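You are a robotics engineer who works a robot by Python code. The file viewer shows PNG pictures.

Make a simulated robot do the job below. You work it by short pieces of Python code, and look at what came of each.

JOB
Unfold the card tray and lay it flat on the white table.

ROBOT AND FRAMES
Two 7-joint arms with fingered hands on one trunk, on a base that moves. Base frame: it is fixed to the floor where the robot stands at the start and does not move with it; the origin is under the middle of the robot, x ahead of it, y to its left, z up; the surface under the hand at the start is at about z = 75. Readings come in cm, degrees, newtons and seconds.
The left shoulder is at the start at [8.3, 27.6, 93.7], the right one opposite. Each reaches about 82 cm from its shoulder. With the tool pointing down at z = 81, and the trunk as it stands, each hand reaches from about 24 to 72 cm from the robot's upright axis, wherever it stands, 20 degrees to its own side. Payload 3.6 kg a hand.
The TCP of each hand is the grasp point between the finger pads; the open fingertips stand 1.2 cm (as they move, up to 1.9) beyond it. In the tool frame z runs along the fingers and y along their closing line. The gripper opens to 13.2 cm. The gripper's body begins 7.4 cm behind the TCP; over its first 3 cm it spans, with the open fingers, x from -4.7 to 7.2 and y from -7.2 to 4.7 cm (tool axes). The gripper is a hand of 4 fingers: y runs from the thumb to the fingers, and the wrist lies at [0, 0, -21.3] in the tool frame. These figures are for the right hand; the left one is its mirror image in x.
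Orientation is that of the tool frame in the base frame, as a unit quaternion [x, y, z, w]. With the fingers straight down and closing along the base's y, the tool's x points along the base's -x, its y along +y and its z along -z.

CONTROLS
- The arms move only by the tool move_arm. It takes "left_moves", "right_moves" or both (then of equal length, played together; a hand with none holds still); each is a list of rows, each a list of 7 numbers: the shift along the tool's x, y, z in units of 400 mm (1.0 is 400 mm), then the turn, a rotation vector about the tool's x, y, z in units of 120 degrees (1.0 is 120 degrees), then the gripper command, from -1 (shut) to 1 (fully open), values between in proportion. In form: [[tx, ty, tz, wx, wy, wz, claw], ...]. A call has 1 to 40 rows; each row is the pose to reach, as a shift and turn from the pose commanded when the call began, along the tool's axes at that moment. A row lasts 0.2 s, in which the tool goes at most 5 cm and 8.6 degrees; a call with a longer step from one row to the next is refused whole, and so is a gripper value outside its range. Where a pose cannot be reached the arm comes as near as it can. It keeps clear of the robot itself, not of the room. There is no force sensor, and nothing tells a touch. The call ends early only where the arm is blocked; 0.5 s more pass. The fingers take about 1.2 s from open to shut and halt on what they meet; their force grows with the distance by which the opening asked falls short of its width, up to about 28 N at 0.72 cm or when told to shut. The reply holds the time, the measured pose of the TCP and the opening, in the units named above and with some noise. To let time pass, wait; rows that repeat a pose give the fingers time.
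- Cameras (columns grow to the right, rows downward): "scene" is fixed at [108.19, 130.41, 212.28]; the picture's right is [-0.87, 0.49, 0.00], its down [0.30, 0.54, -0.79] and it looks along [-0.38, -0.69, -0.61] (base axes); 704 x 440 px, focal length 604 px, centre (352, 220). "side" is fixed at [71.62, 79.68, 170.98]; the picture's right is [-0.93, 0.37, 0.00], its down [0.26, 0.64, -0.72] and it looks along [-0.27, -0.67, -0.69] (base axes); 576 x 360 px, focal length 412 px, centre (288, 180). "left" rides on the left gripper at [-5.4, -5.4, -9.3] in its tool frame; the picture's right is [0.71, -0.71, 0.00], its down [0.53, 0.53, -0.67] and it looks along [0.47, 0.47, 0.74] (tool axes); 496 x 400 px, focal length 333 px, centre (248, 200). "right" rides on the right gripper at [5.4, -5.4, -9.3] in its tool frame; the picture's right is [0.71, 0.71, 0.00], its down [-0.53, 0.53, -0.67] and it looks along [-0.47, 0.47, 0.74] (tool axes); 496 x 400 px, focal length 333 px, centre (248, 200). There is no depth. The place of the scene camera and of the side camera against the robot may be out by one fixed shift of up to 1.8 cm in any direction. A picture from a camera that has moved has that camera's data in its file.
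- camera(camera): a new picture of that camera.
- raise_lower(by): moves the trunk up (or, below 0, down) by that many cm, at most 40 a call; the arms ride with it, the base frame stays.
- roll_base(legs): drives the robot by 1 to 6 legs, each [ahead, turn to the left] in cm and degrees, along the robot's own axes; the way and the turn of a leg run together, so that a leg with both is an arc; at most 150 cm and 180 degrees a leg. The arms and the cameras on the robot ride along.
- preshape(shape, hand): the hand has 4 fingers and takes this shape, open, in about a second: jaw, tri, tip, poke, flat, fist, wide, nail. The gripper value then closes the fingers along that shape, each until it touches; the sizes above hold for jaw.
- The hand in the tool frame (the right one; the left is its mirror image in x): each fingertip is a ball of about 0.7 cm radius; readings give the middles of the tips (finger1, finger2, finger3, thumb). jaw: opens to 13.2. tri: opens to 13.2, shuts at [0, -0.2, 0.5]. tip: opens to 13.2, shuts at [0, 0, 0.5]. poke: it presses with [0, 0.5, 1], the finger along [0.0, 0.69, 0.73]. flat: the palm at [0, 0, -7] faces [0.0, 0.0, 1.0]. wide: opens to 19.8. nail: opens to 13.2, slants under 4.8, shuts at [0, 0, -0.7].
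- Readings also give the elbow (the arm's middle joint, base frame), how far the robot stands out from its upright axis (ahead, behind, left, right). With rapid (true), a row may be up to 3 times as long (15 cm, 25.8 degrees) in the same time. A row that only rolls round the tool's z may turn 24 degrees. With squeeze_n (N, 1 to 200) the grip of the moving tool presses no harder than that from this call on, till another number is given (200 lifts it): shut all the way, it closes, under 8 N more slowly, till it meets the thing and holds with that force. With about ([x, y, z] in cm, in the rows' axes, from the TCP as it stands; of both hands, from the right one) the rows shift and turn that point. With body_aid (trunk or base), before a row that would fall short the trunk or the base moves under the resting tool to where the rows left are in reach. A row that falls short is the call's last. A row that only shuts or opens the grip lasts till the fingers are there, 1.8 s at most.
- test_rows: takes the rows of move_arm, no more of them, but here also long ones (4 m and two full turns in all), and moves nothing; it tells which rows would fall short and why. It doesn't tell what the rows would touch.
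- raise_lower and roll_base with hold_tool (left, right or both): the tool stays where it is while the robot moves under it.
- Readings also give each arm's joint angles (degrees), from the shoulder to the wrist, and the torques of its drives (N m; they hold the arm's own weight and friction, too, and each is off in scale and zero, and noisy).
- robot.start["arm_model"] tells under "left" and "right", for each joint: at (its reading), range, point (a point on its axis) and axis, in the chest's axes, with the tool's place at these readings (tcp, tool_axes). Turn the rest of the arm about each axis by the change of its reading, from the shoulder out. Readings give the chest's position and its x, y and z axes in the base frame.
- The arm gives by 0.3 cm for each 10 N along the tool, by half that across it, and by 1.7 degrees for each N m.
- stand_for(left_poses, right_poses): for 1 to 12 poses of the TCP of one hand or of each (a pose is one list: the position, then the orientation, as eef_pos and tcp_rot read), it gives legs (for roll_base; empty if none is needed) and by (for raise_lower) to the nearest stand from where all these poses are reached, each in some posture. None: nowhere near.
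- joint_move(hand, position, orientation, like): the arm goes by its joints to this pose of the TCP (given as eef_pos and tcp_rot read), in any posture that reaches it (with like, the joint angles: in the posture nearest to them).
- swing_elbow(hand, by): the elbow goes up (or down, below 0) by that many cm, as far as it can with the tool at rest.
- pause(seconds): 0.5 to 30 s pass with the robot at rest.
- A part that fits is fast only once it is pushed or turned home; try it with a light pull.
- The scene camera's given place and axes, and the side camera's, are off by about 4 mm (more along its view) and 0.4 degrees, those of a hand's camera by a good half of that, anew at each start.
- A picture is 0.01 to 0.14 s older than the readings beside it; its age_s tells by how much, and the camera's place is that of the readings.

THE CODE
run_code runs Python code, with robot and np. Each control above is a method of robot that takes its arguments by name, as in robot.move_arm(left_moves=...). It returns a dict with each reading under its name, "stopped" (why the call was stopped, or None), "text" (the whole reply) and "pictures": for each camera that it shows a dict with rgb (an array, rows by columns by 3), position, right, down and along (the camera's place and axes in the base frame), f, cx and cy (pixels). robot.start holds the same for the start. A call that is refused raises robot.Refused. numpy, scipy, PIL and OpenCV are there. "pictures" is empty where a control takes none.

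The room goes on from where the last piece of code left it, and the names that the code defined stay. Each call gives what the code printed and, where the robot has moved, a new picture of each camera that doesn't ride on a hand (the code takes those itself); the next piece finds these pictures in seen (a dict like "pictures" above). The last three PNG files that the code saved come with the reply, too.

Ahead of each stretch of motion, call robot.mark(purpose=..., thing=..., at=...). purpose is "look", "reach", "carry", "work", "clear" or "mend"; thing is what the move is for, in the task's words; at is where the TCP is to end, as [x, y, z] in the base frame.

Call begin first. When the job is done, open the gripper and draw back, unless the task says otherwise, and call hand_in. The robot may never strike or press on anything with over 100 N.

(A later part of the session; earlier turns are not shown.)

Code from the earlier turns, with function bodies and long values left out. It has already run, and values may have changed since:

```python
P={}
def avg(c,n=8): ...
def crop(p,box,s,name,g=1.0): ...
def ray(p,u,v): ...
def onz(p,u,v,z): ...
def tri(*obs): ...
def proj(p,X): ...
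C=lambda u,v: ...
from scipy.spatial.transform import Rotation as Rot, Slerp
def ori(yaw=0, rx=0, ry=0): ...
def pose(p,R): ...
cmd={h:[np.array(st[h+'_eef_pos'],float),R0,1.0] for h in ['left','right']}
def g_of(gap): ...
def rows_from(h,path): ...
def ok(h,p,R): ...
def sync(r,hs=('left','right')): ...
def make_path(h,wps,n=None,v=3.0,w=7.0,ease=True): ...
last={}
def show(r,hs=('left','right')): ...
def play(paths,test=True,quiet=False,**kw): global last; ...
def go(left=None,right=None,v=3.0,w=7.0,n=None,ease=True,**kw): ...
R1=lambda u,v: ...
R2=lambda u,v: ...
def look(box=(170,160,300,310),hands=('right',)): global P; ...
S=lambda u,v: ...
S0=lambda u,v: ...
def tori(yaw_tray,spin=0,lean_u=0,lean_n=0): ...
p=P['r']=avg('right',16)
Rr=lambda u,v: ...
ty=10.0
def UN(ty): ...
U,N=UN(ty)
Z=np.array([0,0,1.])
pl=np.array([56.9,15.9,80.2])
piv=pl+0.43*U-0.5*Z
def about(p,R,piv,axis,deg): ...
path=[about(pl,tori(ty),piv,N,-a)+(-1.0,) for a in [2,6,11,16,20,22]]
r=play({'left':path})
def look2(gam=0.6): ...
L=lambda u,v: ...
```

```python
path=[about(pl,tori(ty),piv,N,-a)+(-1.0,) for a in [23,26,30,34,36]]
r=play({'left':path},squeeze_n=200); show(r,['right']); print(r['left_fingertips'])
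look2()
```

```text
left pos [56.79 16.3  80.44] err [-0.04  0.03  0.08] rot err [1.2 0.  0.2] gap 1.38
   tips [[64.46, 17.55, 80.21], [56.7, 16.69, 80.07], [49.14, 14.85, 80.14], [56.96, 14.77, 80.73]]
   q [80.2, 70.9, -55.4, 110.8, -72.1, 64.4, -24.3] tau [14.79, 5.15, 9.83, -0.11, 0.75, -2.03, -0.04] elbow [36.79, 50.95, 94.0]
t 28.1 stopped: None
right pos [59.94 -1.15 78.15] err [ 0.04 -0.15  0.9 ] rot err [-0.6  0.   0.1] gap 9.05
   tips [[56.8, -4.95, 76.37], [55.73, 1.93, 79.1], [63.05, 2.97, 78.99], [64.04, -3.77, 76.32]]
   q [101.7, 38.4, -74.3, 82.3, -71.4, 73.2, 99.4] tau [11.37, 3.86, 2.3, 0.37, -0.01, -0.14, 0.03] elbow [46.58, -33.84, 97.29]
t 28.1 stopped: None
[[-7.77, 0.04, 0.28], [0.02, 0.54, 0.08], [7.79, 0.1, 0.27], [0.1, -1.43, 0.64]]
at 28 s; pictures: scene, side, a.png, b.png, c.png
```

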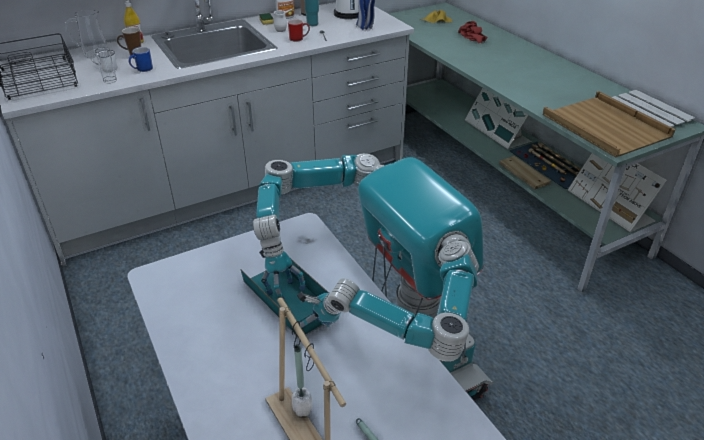

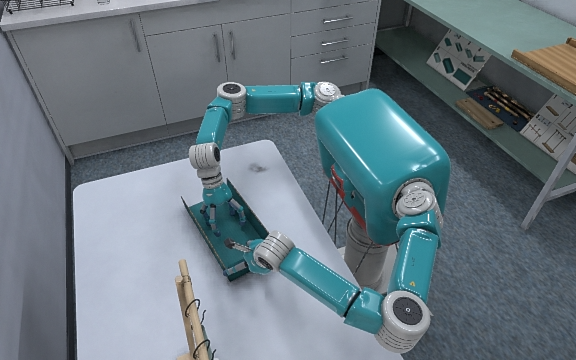

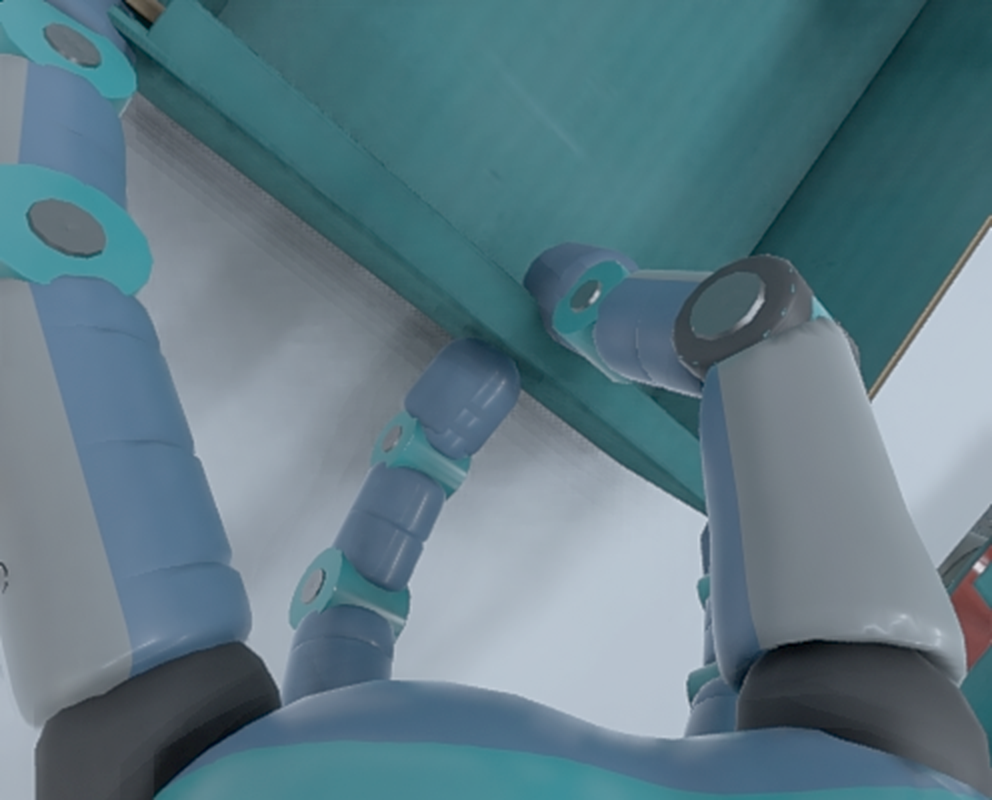

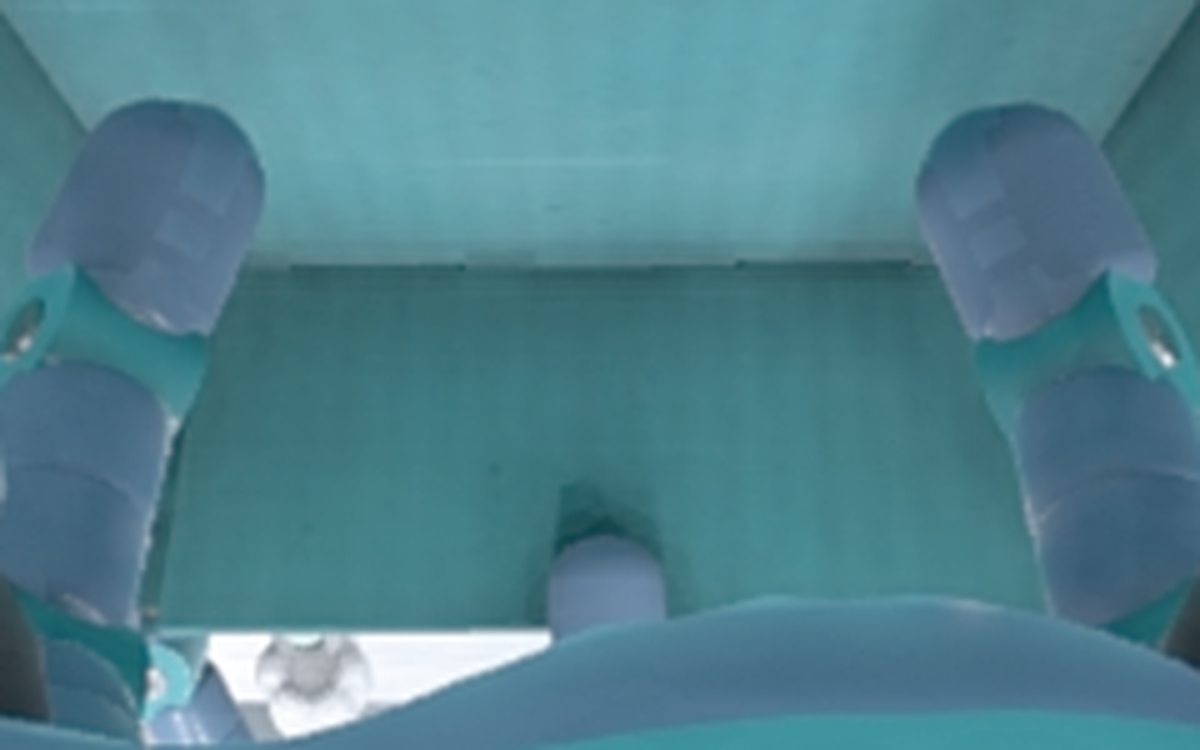

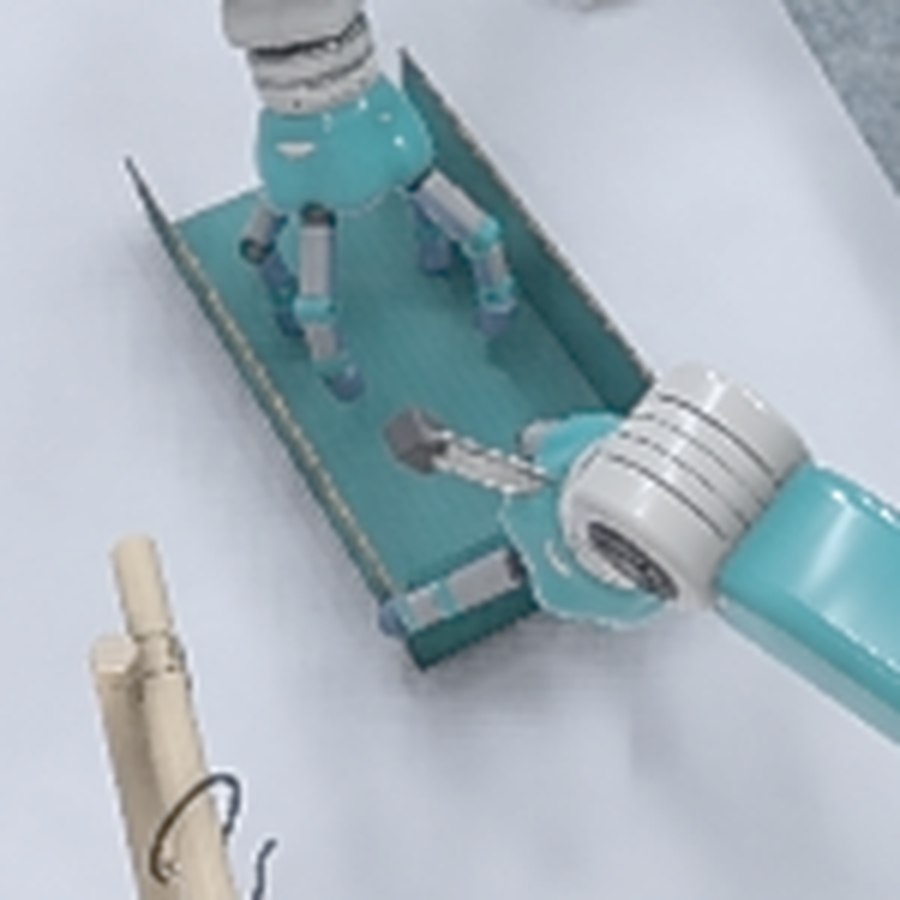

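```python
P['l']=avg('left',16); P['r']=avg('right',16)
crop(P['l'],(45,0,165,100),10,'a.png',0.5)
crop(P['r'],(150,300,230,340),16,'b.png',0.55)
crop(P['r'],(170,240,325,265),11,'c.png',0.55)
print(P['l']['position'],P['r']['position'])
```

```text
[61.9  18.11 91.  ] [ 61.75 -11.45  84.  ]
at 28 s; pictures: a.png, b.png, c.png
```

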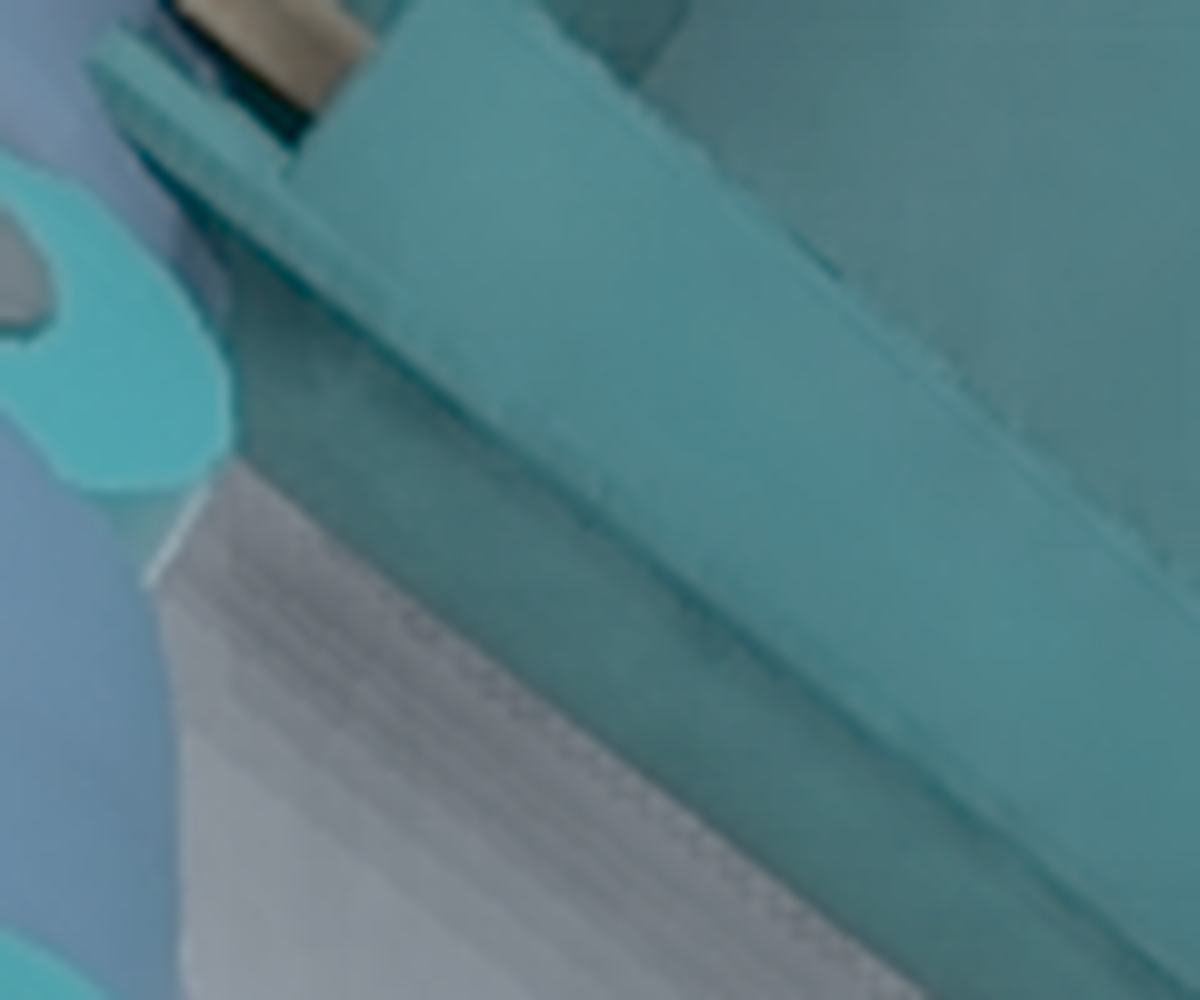

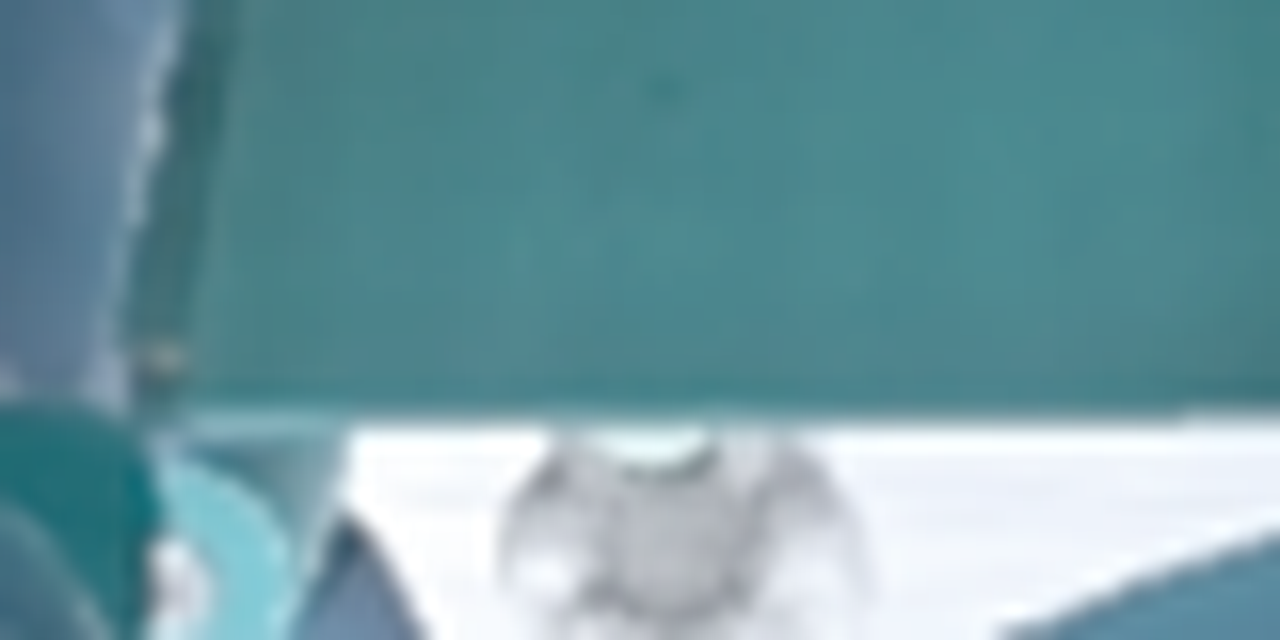

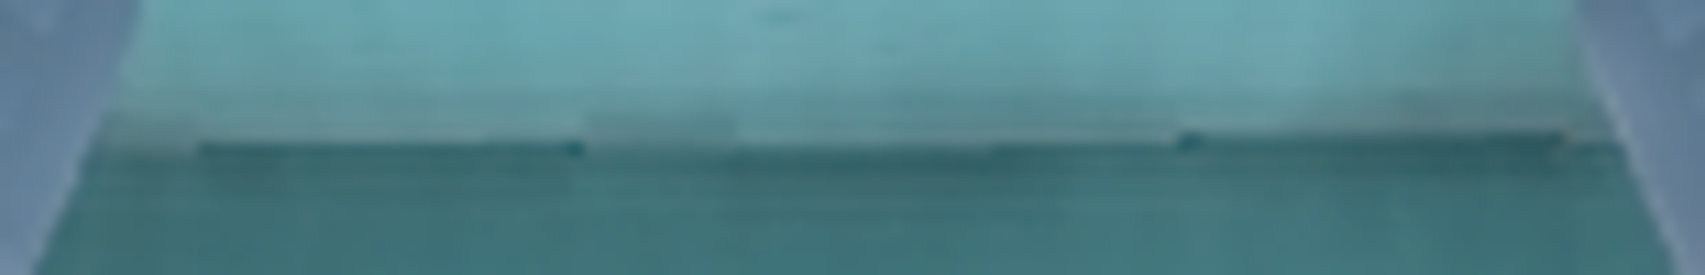

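```python
robot.mark(purpose='clear',thing='card tray end wall',at=[56.9,15.9,86.5])
p0,Rl,_=cmd['left']
r=play({'left':[(p0,Rl,g_of(3.5))]},quiet=True)
robot.mark(purpose='reach',thing='card tray long walls',at=[59.9,-1.5,83])
r=go(left=[(p0+2.5*Z,tori(ty,0,-25),g_of(4)),(pl*[1,1,0]+86.5*Z,tori(ty),g_of(4))],
     right=[((59.9,-1.2,80),tori(9,50,15),g_of(9)),((59.9,-1.5,83),tori(10,90,0),g_of(9))])
r=robot.preshape(shape='wide',hand='right'); cmd['right'][2]=1.0
print(r['right_fingertips'],r['right_finger_gap'])
P['l']=avg('left',8); P['r']=avg('right',8); P['s']=avg('side',4)
crop(P['l'],(0,0,496,400),2,'a.png',0.6);crop(P['r'],(0,0,496,400),2,'b.png',0.6);crop(P['s'],(160,150,310,300),6,'c.png',0.6)
```

```text
left pos [56.86 15.89 86.74] err [-0.04 -0.01  0.24] rot err [-0.3 -0.   0.2] gap 4.12
   tips [[66.31, 17.56, 87.59], [56.46, 18.5, 86.17], [47.54, 14.2, 87.57], [57.4, 13.23, 86.29]]
   q [106.2, 54.0, -66.4, 95.7, -74.8, 100.6, -12.6] tau [13.92, 4.18, 6.31, -0.78, 0.05, -0.13, -0.01] elbow [43.14, 40.71, 102.08]
right pos [59.93 -1.64 83.2 ] err [ 0.03 -0.14  0.2 ] rot err [-0.1  0.1  0.1] gap 9.08
   tips [[60.93, -6.68, 82.65], [54.71, -2.47, 82.73], [59.08, 3.49, 82.68], [65.06, -0.74, 82.58]]
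   q [113.5, 29.0, -76.5, 72.2, -75.5, 93.6, 57.6] tau [15.17, 6.45, 5.16, -1.32, -0.11, -0.12, 0.04] elbow [45.95, -26.77, 102.44]
t 32.5 stopped: None
[[10.37, 0.01, -1.68], [-0.01, 10.48, -1.65], [-10.38, 0.06, -1.57], [0.02, -10.29, -1.69]] 19.57
at 33 s; pictures: scene, side, a.png, b.png, c.png
```

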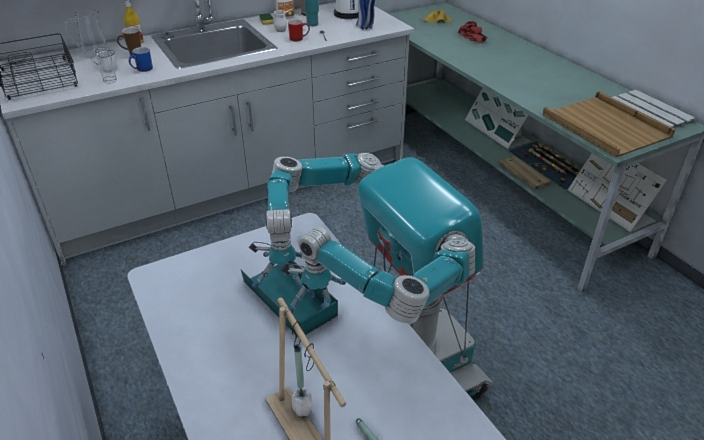

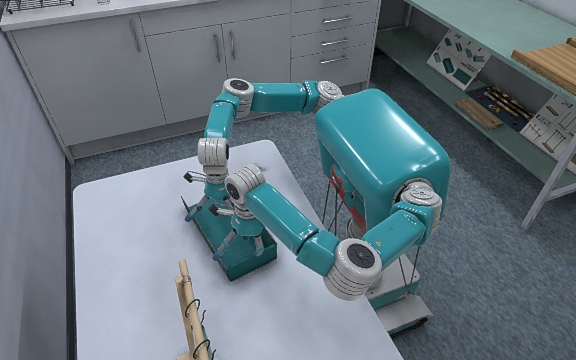

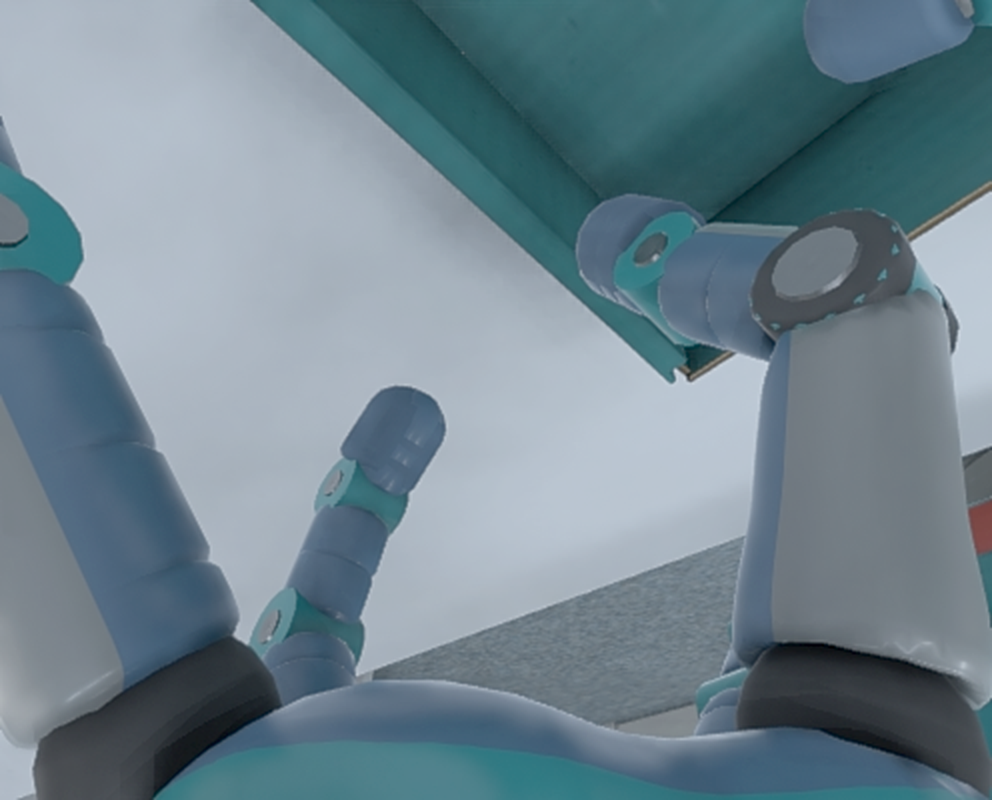

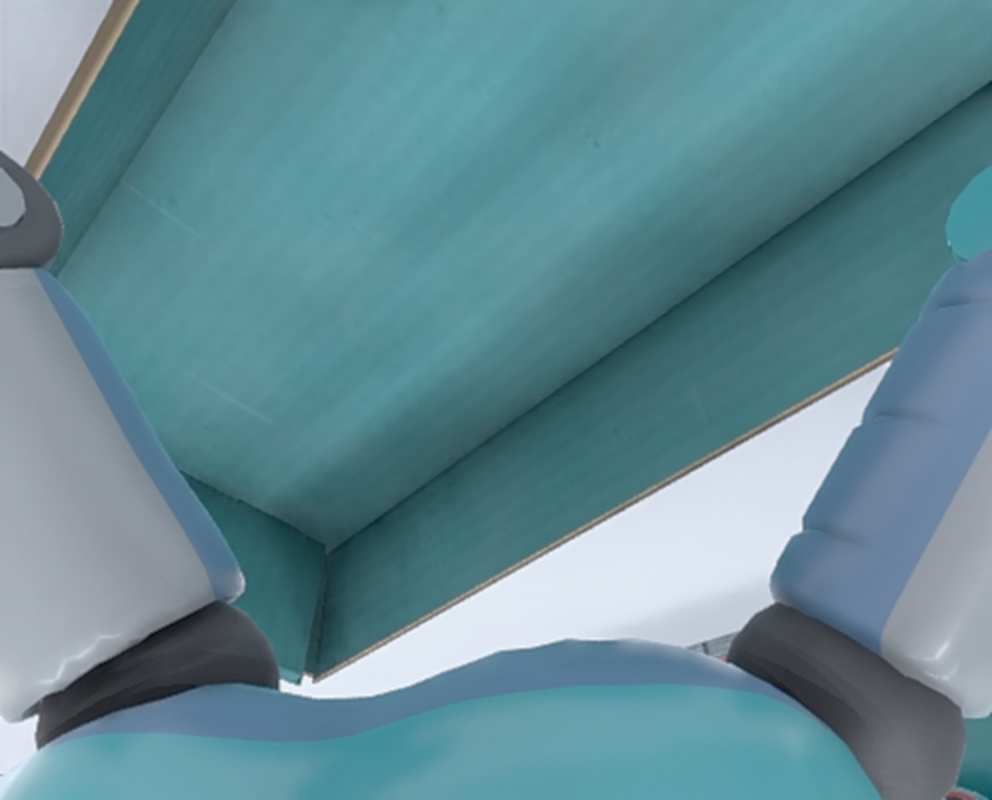

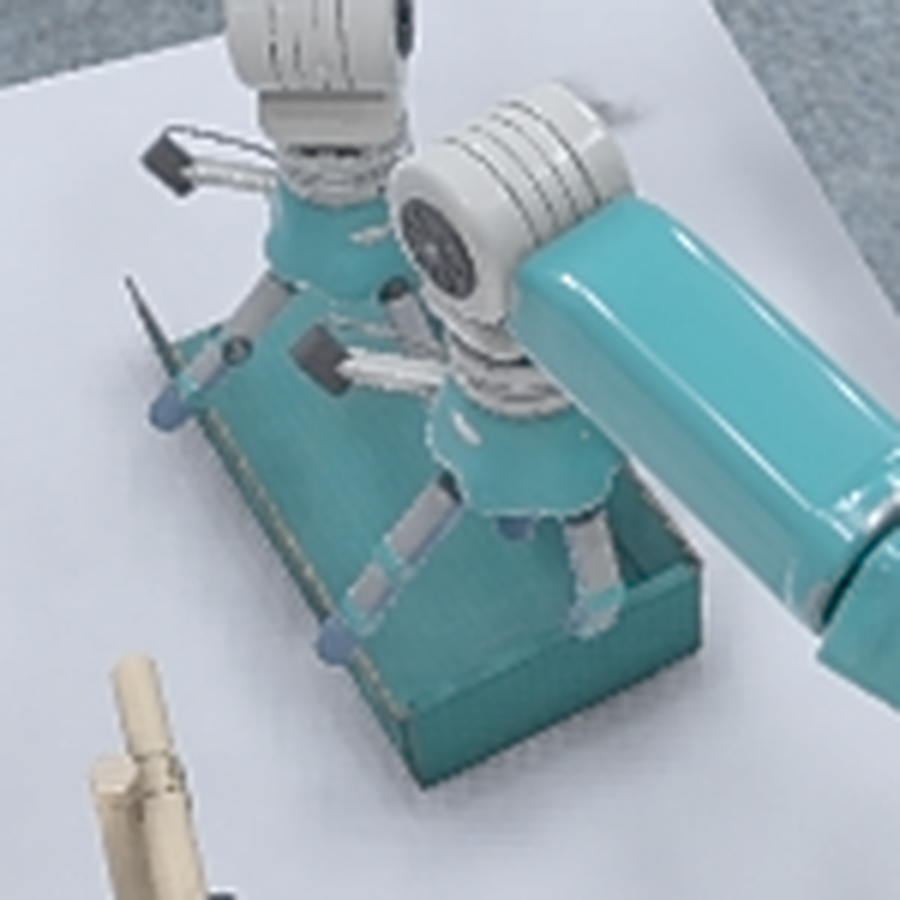

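```python
Rr=lambda u,v:(P['r'],u/2,v/2)
O=np.array([56.75,16.2,0])
def loc(p): d=np.array(p)-O; return np.array([d@U,d@N,p[2]]).round(2)
def W(u,n,z): return O+u*U+n*N+z*Z
for nm,uvs,z in [('far foot',[(235,0),(60,275)],75.2),('near foot',[(990,82),(330,550)],75.2),('far top',[(128,0),(35,175)],80.9),('near top',[(895,352),(315,680)],80.9),('flap foot',[(182,470),(325,545)],75.2)]:
    print(nm,[loc(onz(*Rr(*uv),z)).tolist() for uv in uvs])
def gw(gap): return float(np.clip(2*gap/19.8-1,-1,1))
robot.mark(purpose='reach',thing='card tray long walls',at=[59.9,-1.5,79.6])
r=go(right=[((59.9,-1.45,82.6),tori(10,90),gw(10.4)),((59.9,-1.45,79.6),tori(10,90),gw(10.4))],v=1.5)
print(r['right_fingertips'])
```

```text
far foot [[-16.76, 7.17, 75.2], [-6.65, 7.12, 75.2]]
near foot [[-28.25, -6.8, 75.2], [-0.88, -6.78, 75.2]]
far top [[-17.77, 7.74, 80.9], [-13.93, 7.7, 80.9]]
near top [[-23.16, -7.24, 80.9], [-1.02, -7.26, 80.9]]
flap foot [[-1.15, 0.34, 75.2], [-1.03, -6.41, 75.2]]
right pos [59.81 -1.51 79.71] err [-0.09 -0.06  0.11] rot err [-0.1  0.1 -0. ] gap 9.97
   tips [[60.73, -7.03, 79.07], [54.21, -2.46, 79.21], [58.81, 4.11, 79.07], [65.64, -0.47, 79.25]]
   q [110.6, 28.7, -78.0, 74.2, -77.6, 90.4, 58.7] tau [15.39, 5.29, 5.3, -1.58, -0.06, -0.1, 0.05] elbow [46.63, -27.4, 100.61]
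t 38.2 stopped: None
[[5.6, 0.05, 0.65], [-0.04, 5.68, 0.51], [-5.71, 0.01, 0.63], [-0.02, -5.92, 0.45]]
at 38 s; pictures: scene, side
```

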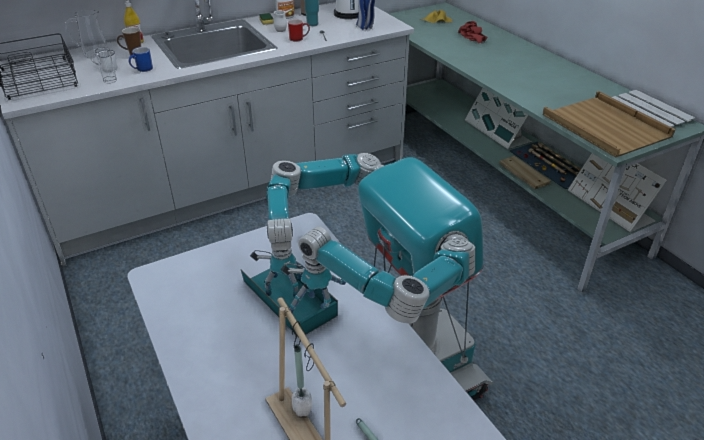

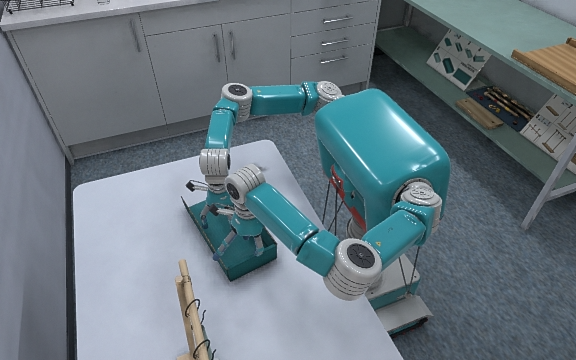

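```python
robot.mark(purpose='work',thing='card tray long walls',at=[60,-1.45,79.3])
r=go(right=[((60,-1.45,79.3),tori(10,90),gw(14.6))],n=8)
print(r['right_fingertips'])
def look3():
    P['l']=avg('left',6); P['r']=avg('right',6); P['s']=avg('side',4)
    crop(P['l'],(0,0,496,400),2,'a.png',0.6);crop(P['r'],(0,0,496,400),2,'b.png',0.6);crop(P['s'],(160,160,310,310),6,'c.png',0.6)
look3()
```

```text
right pos [59.95 -1.53 79.75] err [-0.05 -0.08  0.45] rot err [-0.1  0.1 -0. ] gap 13.33
   tips [[61.32, -9.41, 79.63], [53.26, -2.73, 78.89], [58.59, 6.23, 79.61], [66.59, -0.3, 79.23]]
   q [110.5, 28.6, -77.9, 73.8, -77.6, 90.5, 58.4] tau [13.09, 5.33, 3.66, -1.5, -0.28, -0.23, -0.03] elbow [46.79, -27.4, 100.41]
t 55.7 stopped: None
[[8.0, 0.02, 0.13], [0.02, 6.8, 0.87], [-7.88, -0.01, 0.13], [-0.06, -6.75, 0.51]]
at 58 s; pictures: scene, side, a.png, b.png, c.png
```

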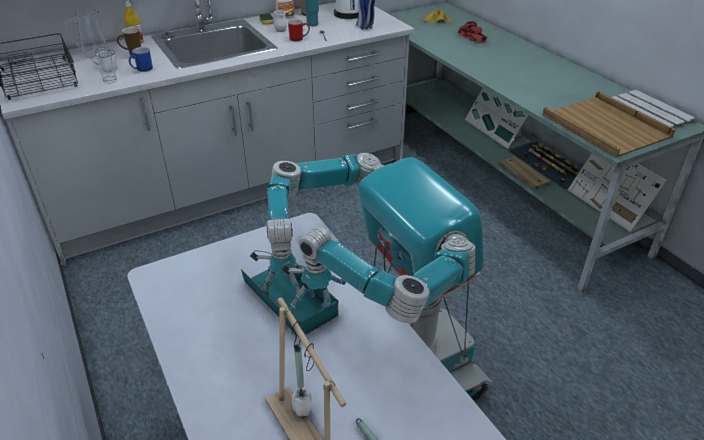

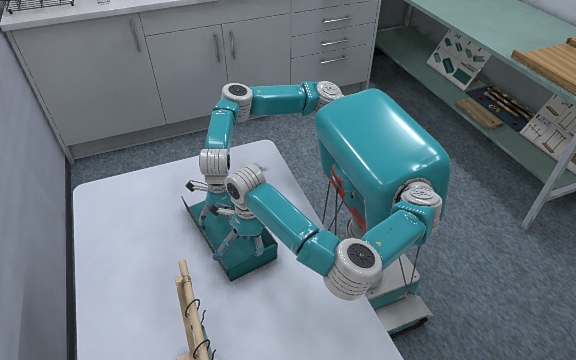

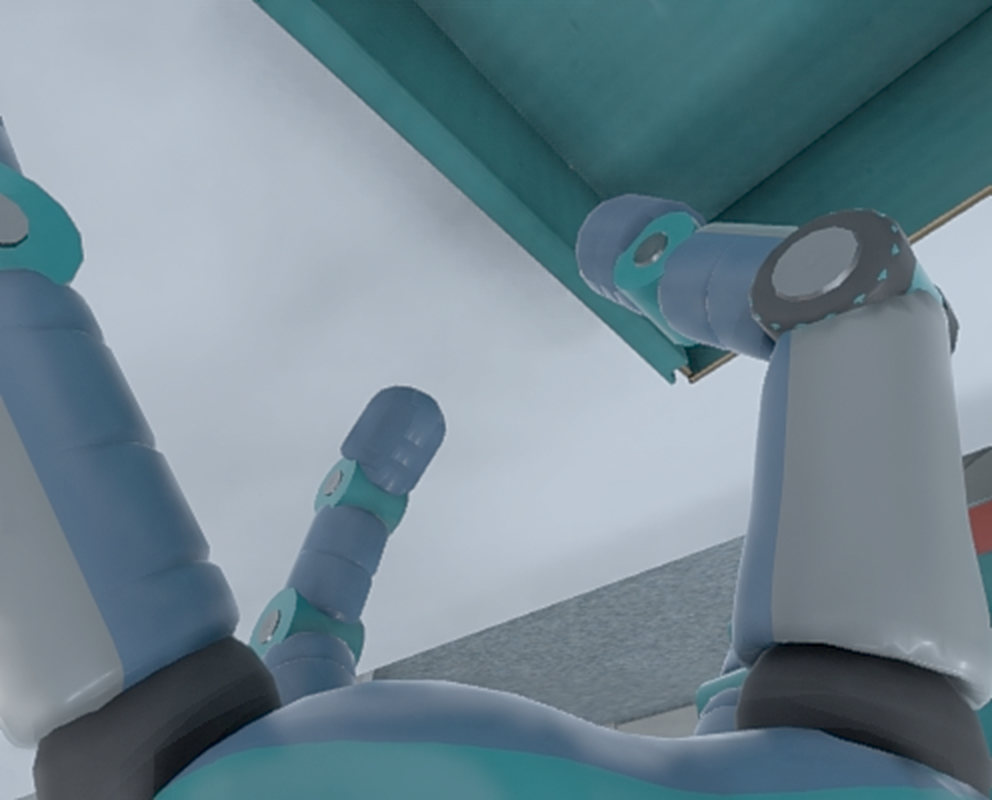

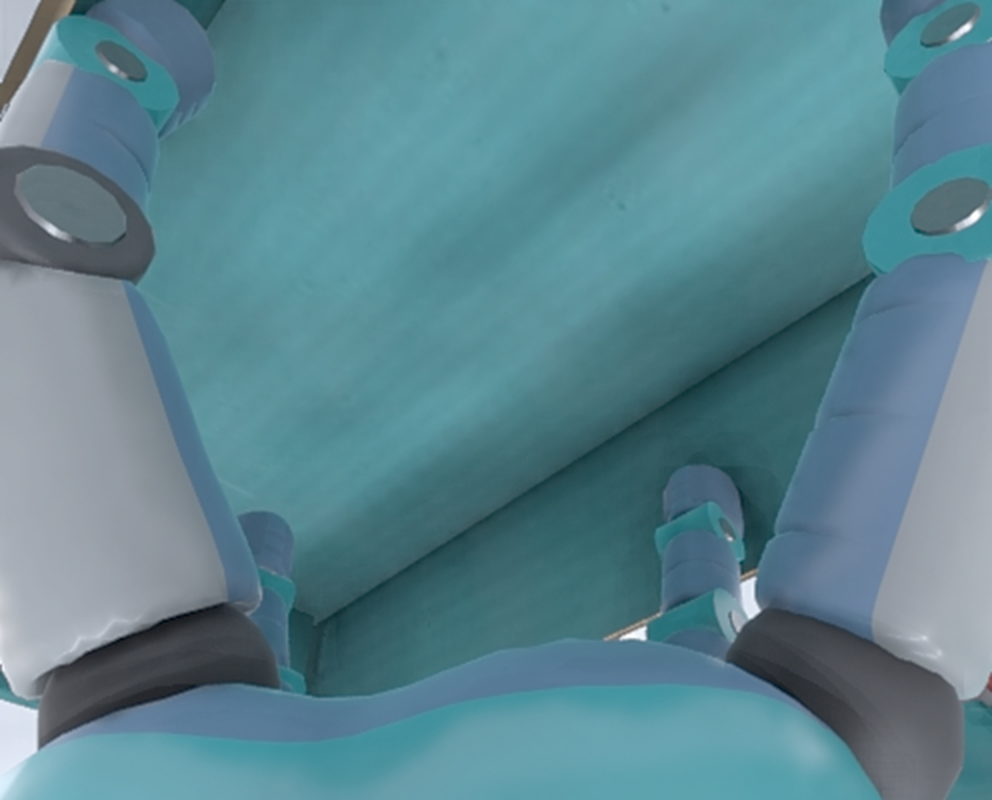

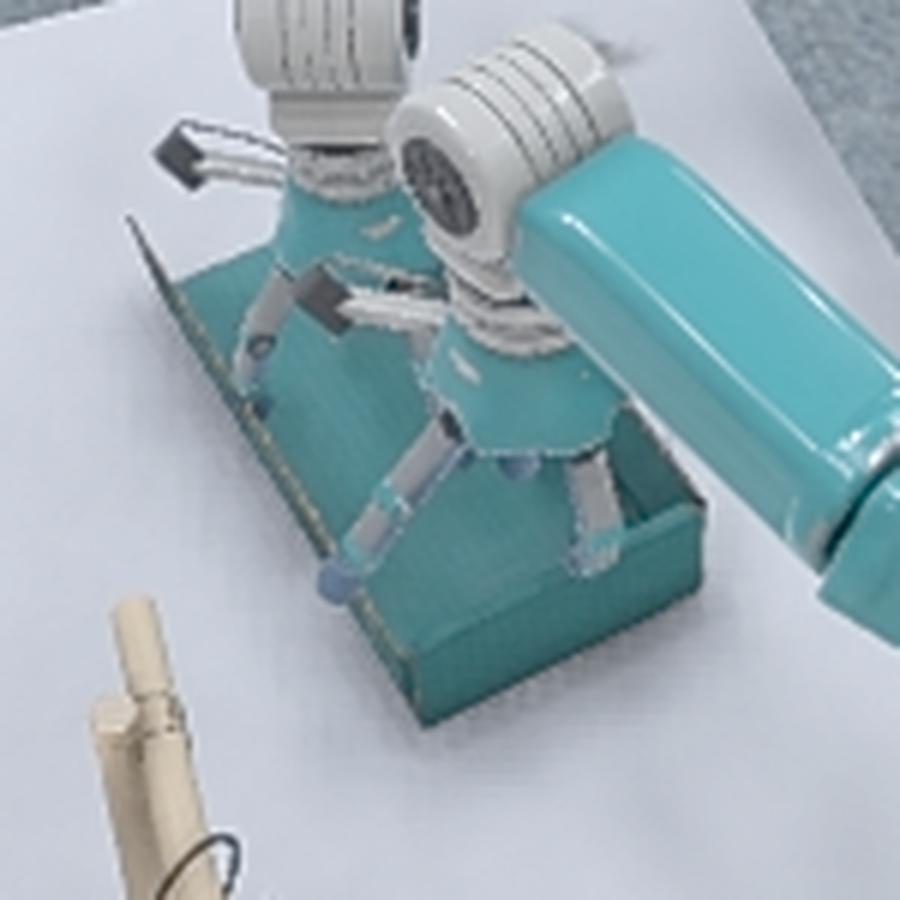

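```python
lp=P['l']
r=play({'right':[(np.array((60,-1.45,79.1)),tori(10,90),gw(17.2))]})
print(r['right_fingertips'])
look3()
a=np.hstack([lp['rgb'][0:110,110:330],P['l']['rgb'][0:110,110:330]])
crop({'rgb':a},(0,0,440,110),4,'c.png',0.55)
```

```text
right pos [59.67 -1.51 79.79] err [-0.33 -0.06  0.69] rot err [-0.1  1.3  0.1] gap 15.52
   tips [[61.34, -10.52, 80.45], [53.41, -2.6, 78.98], [58.06, 7.6, 80.47], [66.36, -0.32, 79.38]]
   q [110.4, 28.2, -77.9, 73.1, -76.9, 91.1, 57.9] tau [11.65, 4.76, 2.69, -1.84, -1.45, -1.05, 0.03] elbow [46.54, -26.76, 100.31]
t 61.1 stopped: None
[[9.16, -0.04, -0.68], [-0.03, 6.33, 0.95], [-9.25, 0.0, -0.66], [0.01, -6.8, 0.26]]
at 64 s; pictures: scene, side, a.png, b.png, c.png
```

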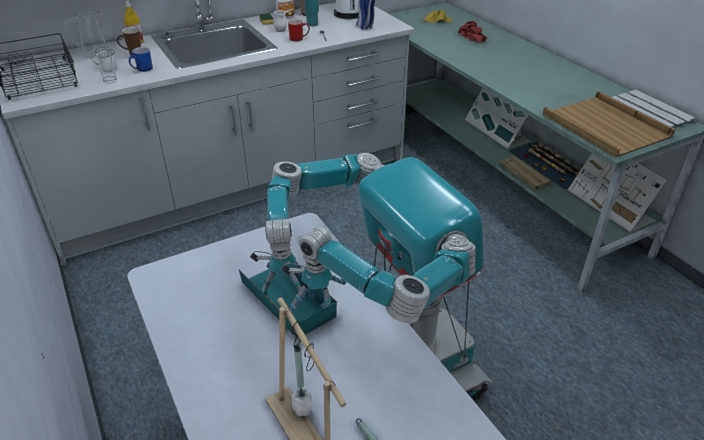

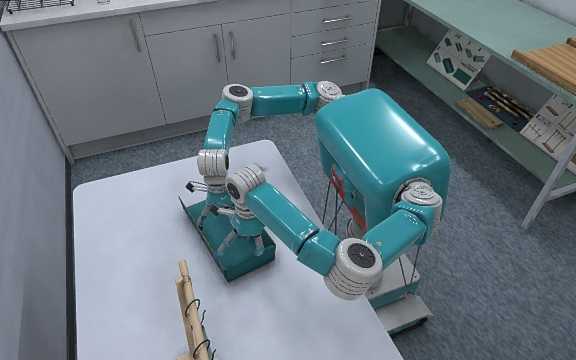

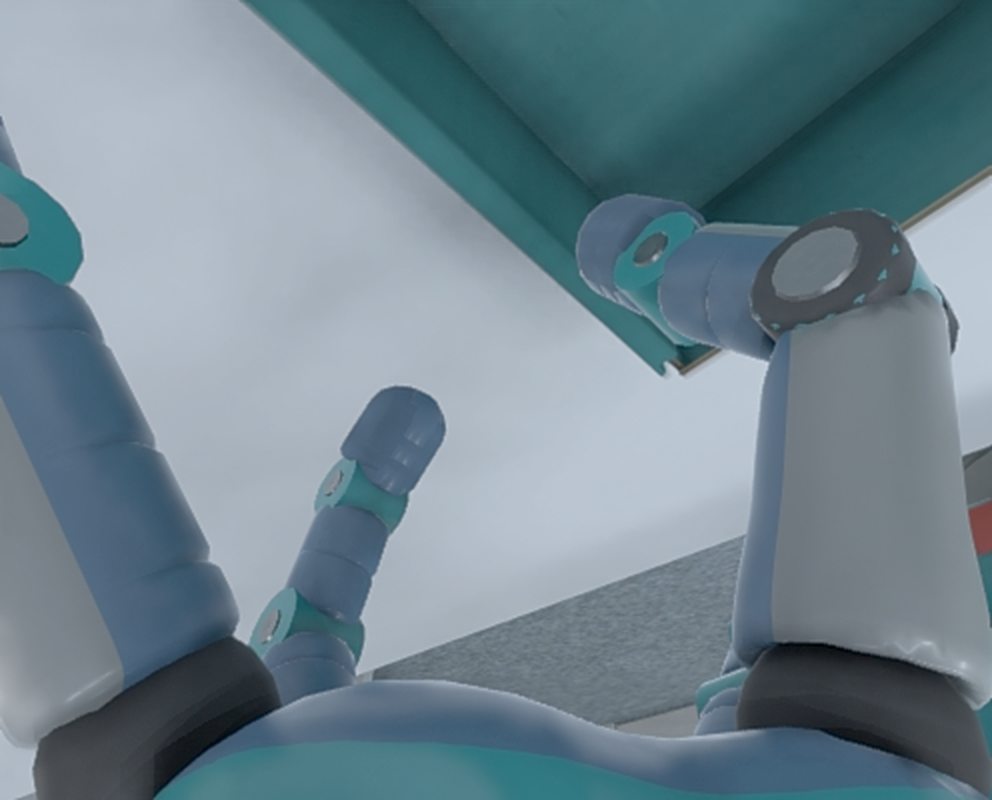

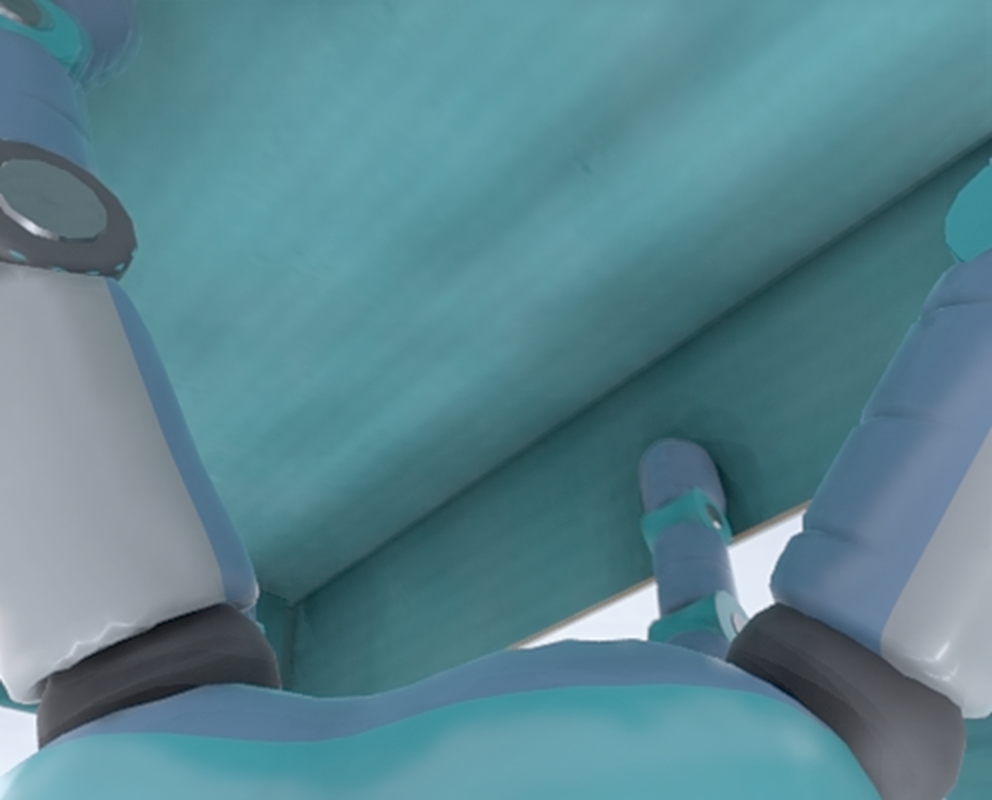

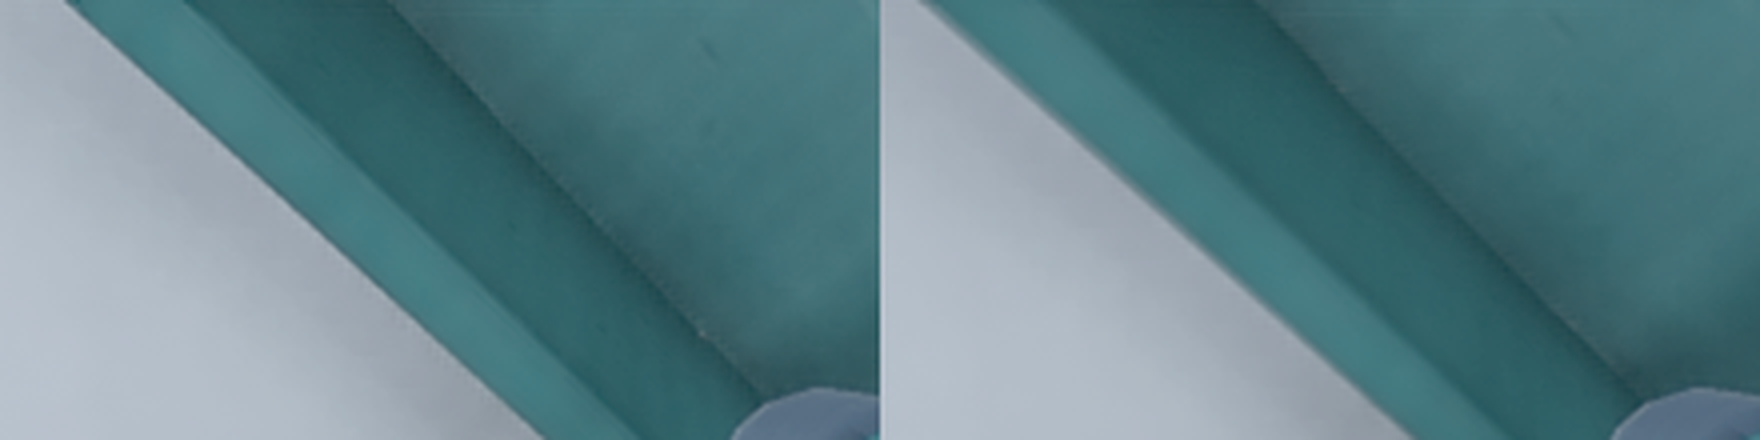

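```python
look3()
crop(P['s'],(170,185,290,290),8,'c.png',0.6)
print(robot.test_rows(right_moves=[[0,0,0,0,0,0,cmd['right'][2]]])['text'])
print(P['r']['position'])
```

```text
every row is in reach
right fingertips at the last pose, as now bent (base frame): [[61.6, -10.6, 80.1], [54.3, -2.5, 78.2], [58.4, 7.7, 80.0], [67.7, -0.2, 79.3]]
[66.28333333 -5.57       89.02      ]
at 70 s; pictures: scene, side, a.png, b.png, c.png
```

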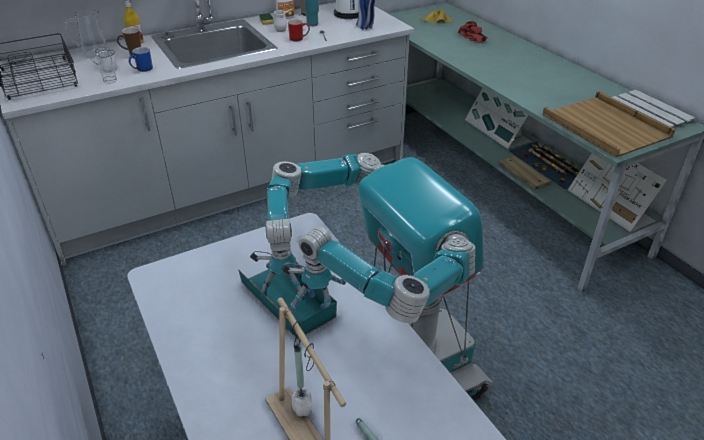

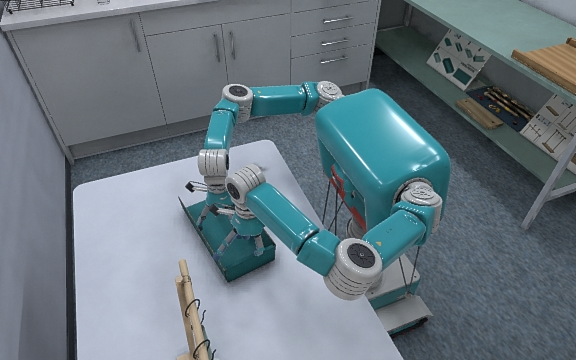

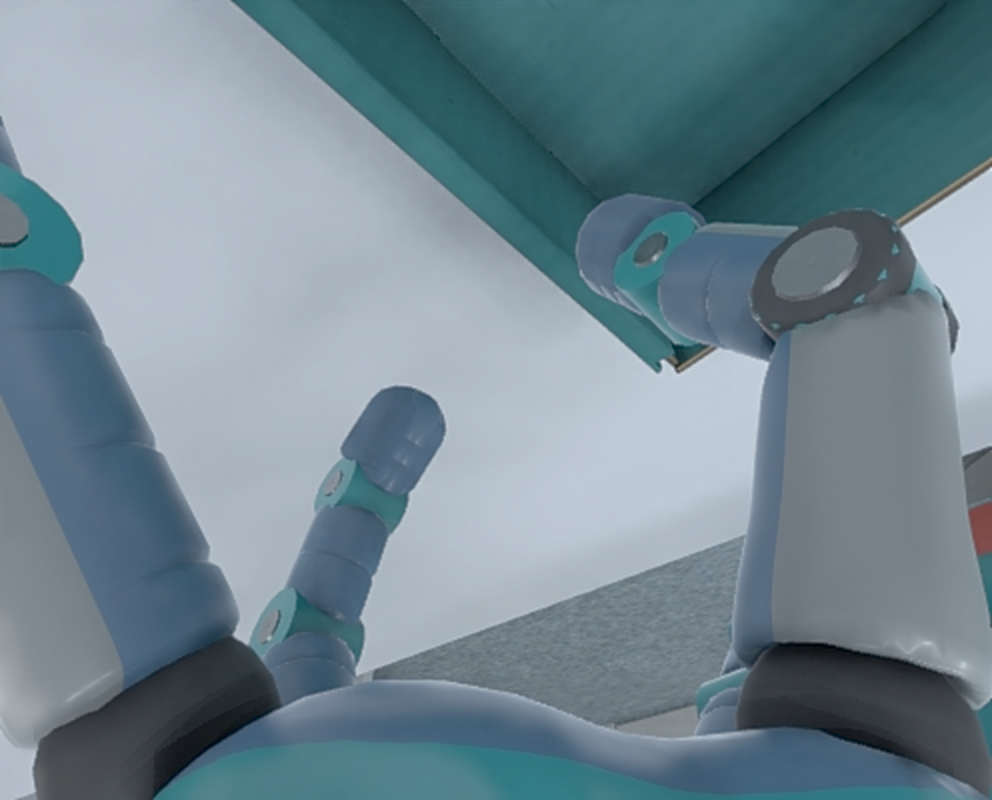

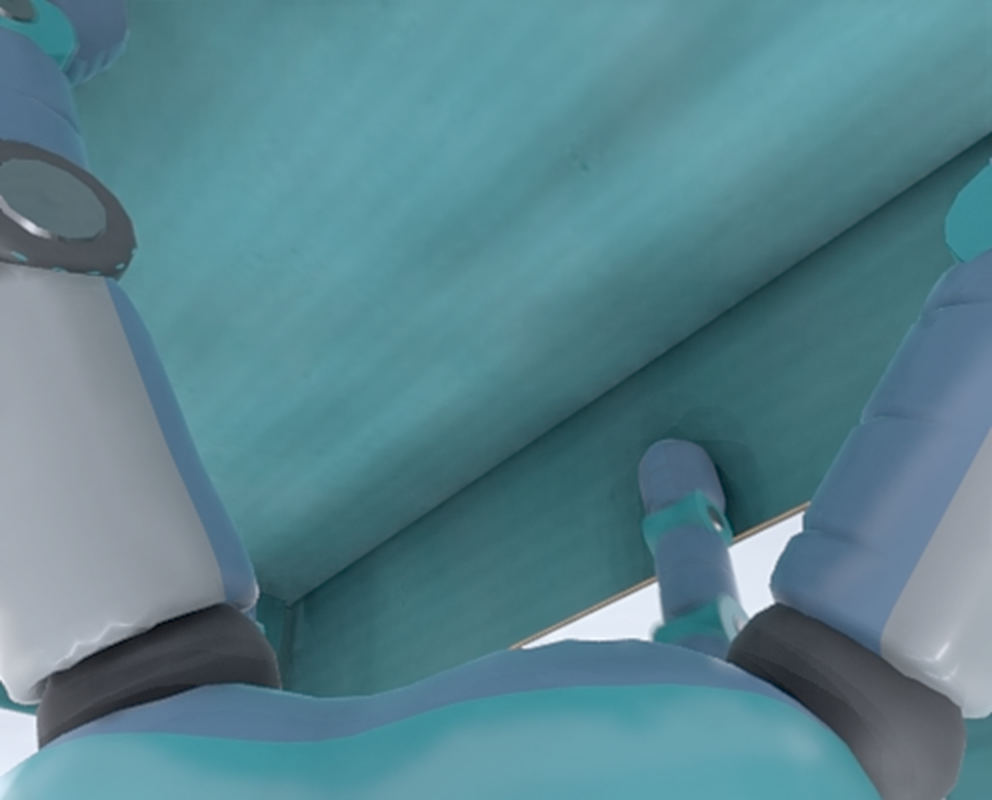

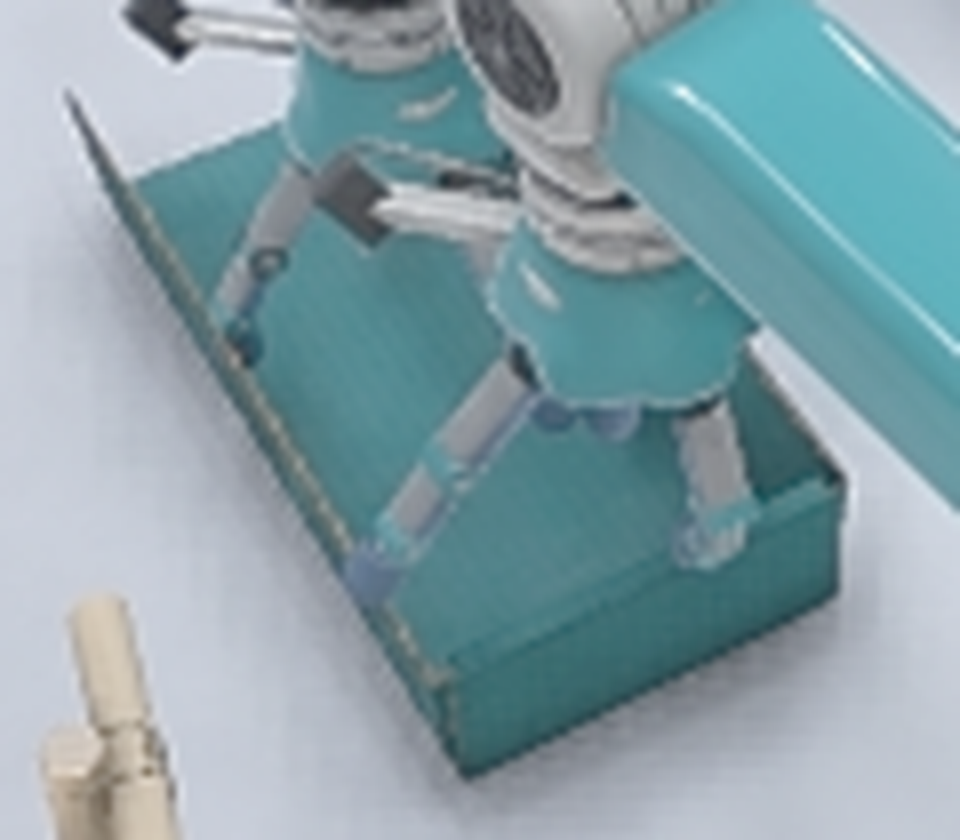

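```python
P['l']=avg('left',3)
a=np.hstack([lp['rgb'][0:110,110:330],P['l']['rgb'][0:110,100:320]])
crop({'rgb':a},(0,0,440,110),4,'a.png',0.55)
a=np.hstack([lp['rgb'][155:205,305:375],P['l']['rgb'][150:200,298:368]])
crop({'rgb':a},(0,0,140,50),12,'b.png',0.55)
crop(P['l'],(195,0,305,100),10,'c.png',0.5)
```

```text
at 72 s; pictures: a.png, b.png, c.png
```

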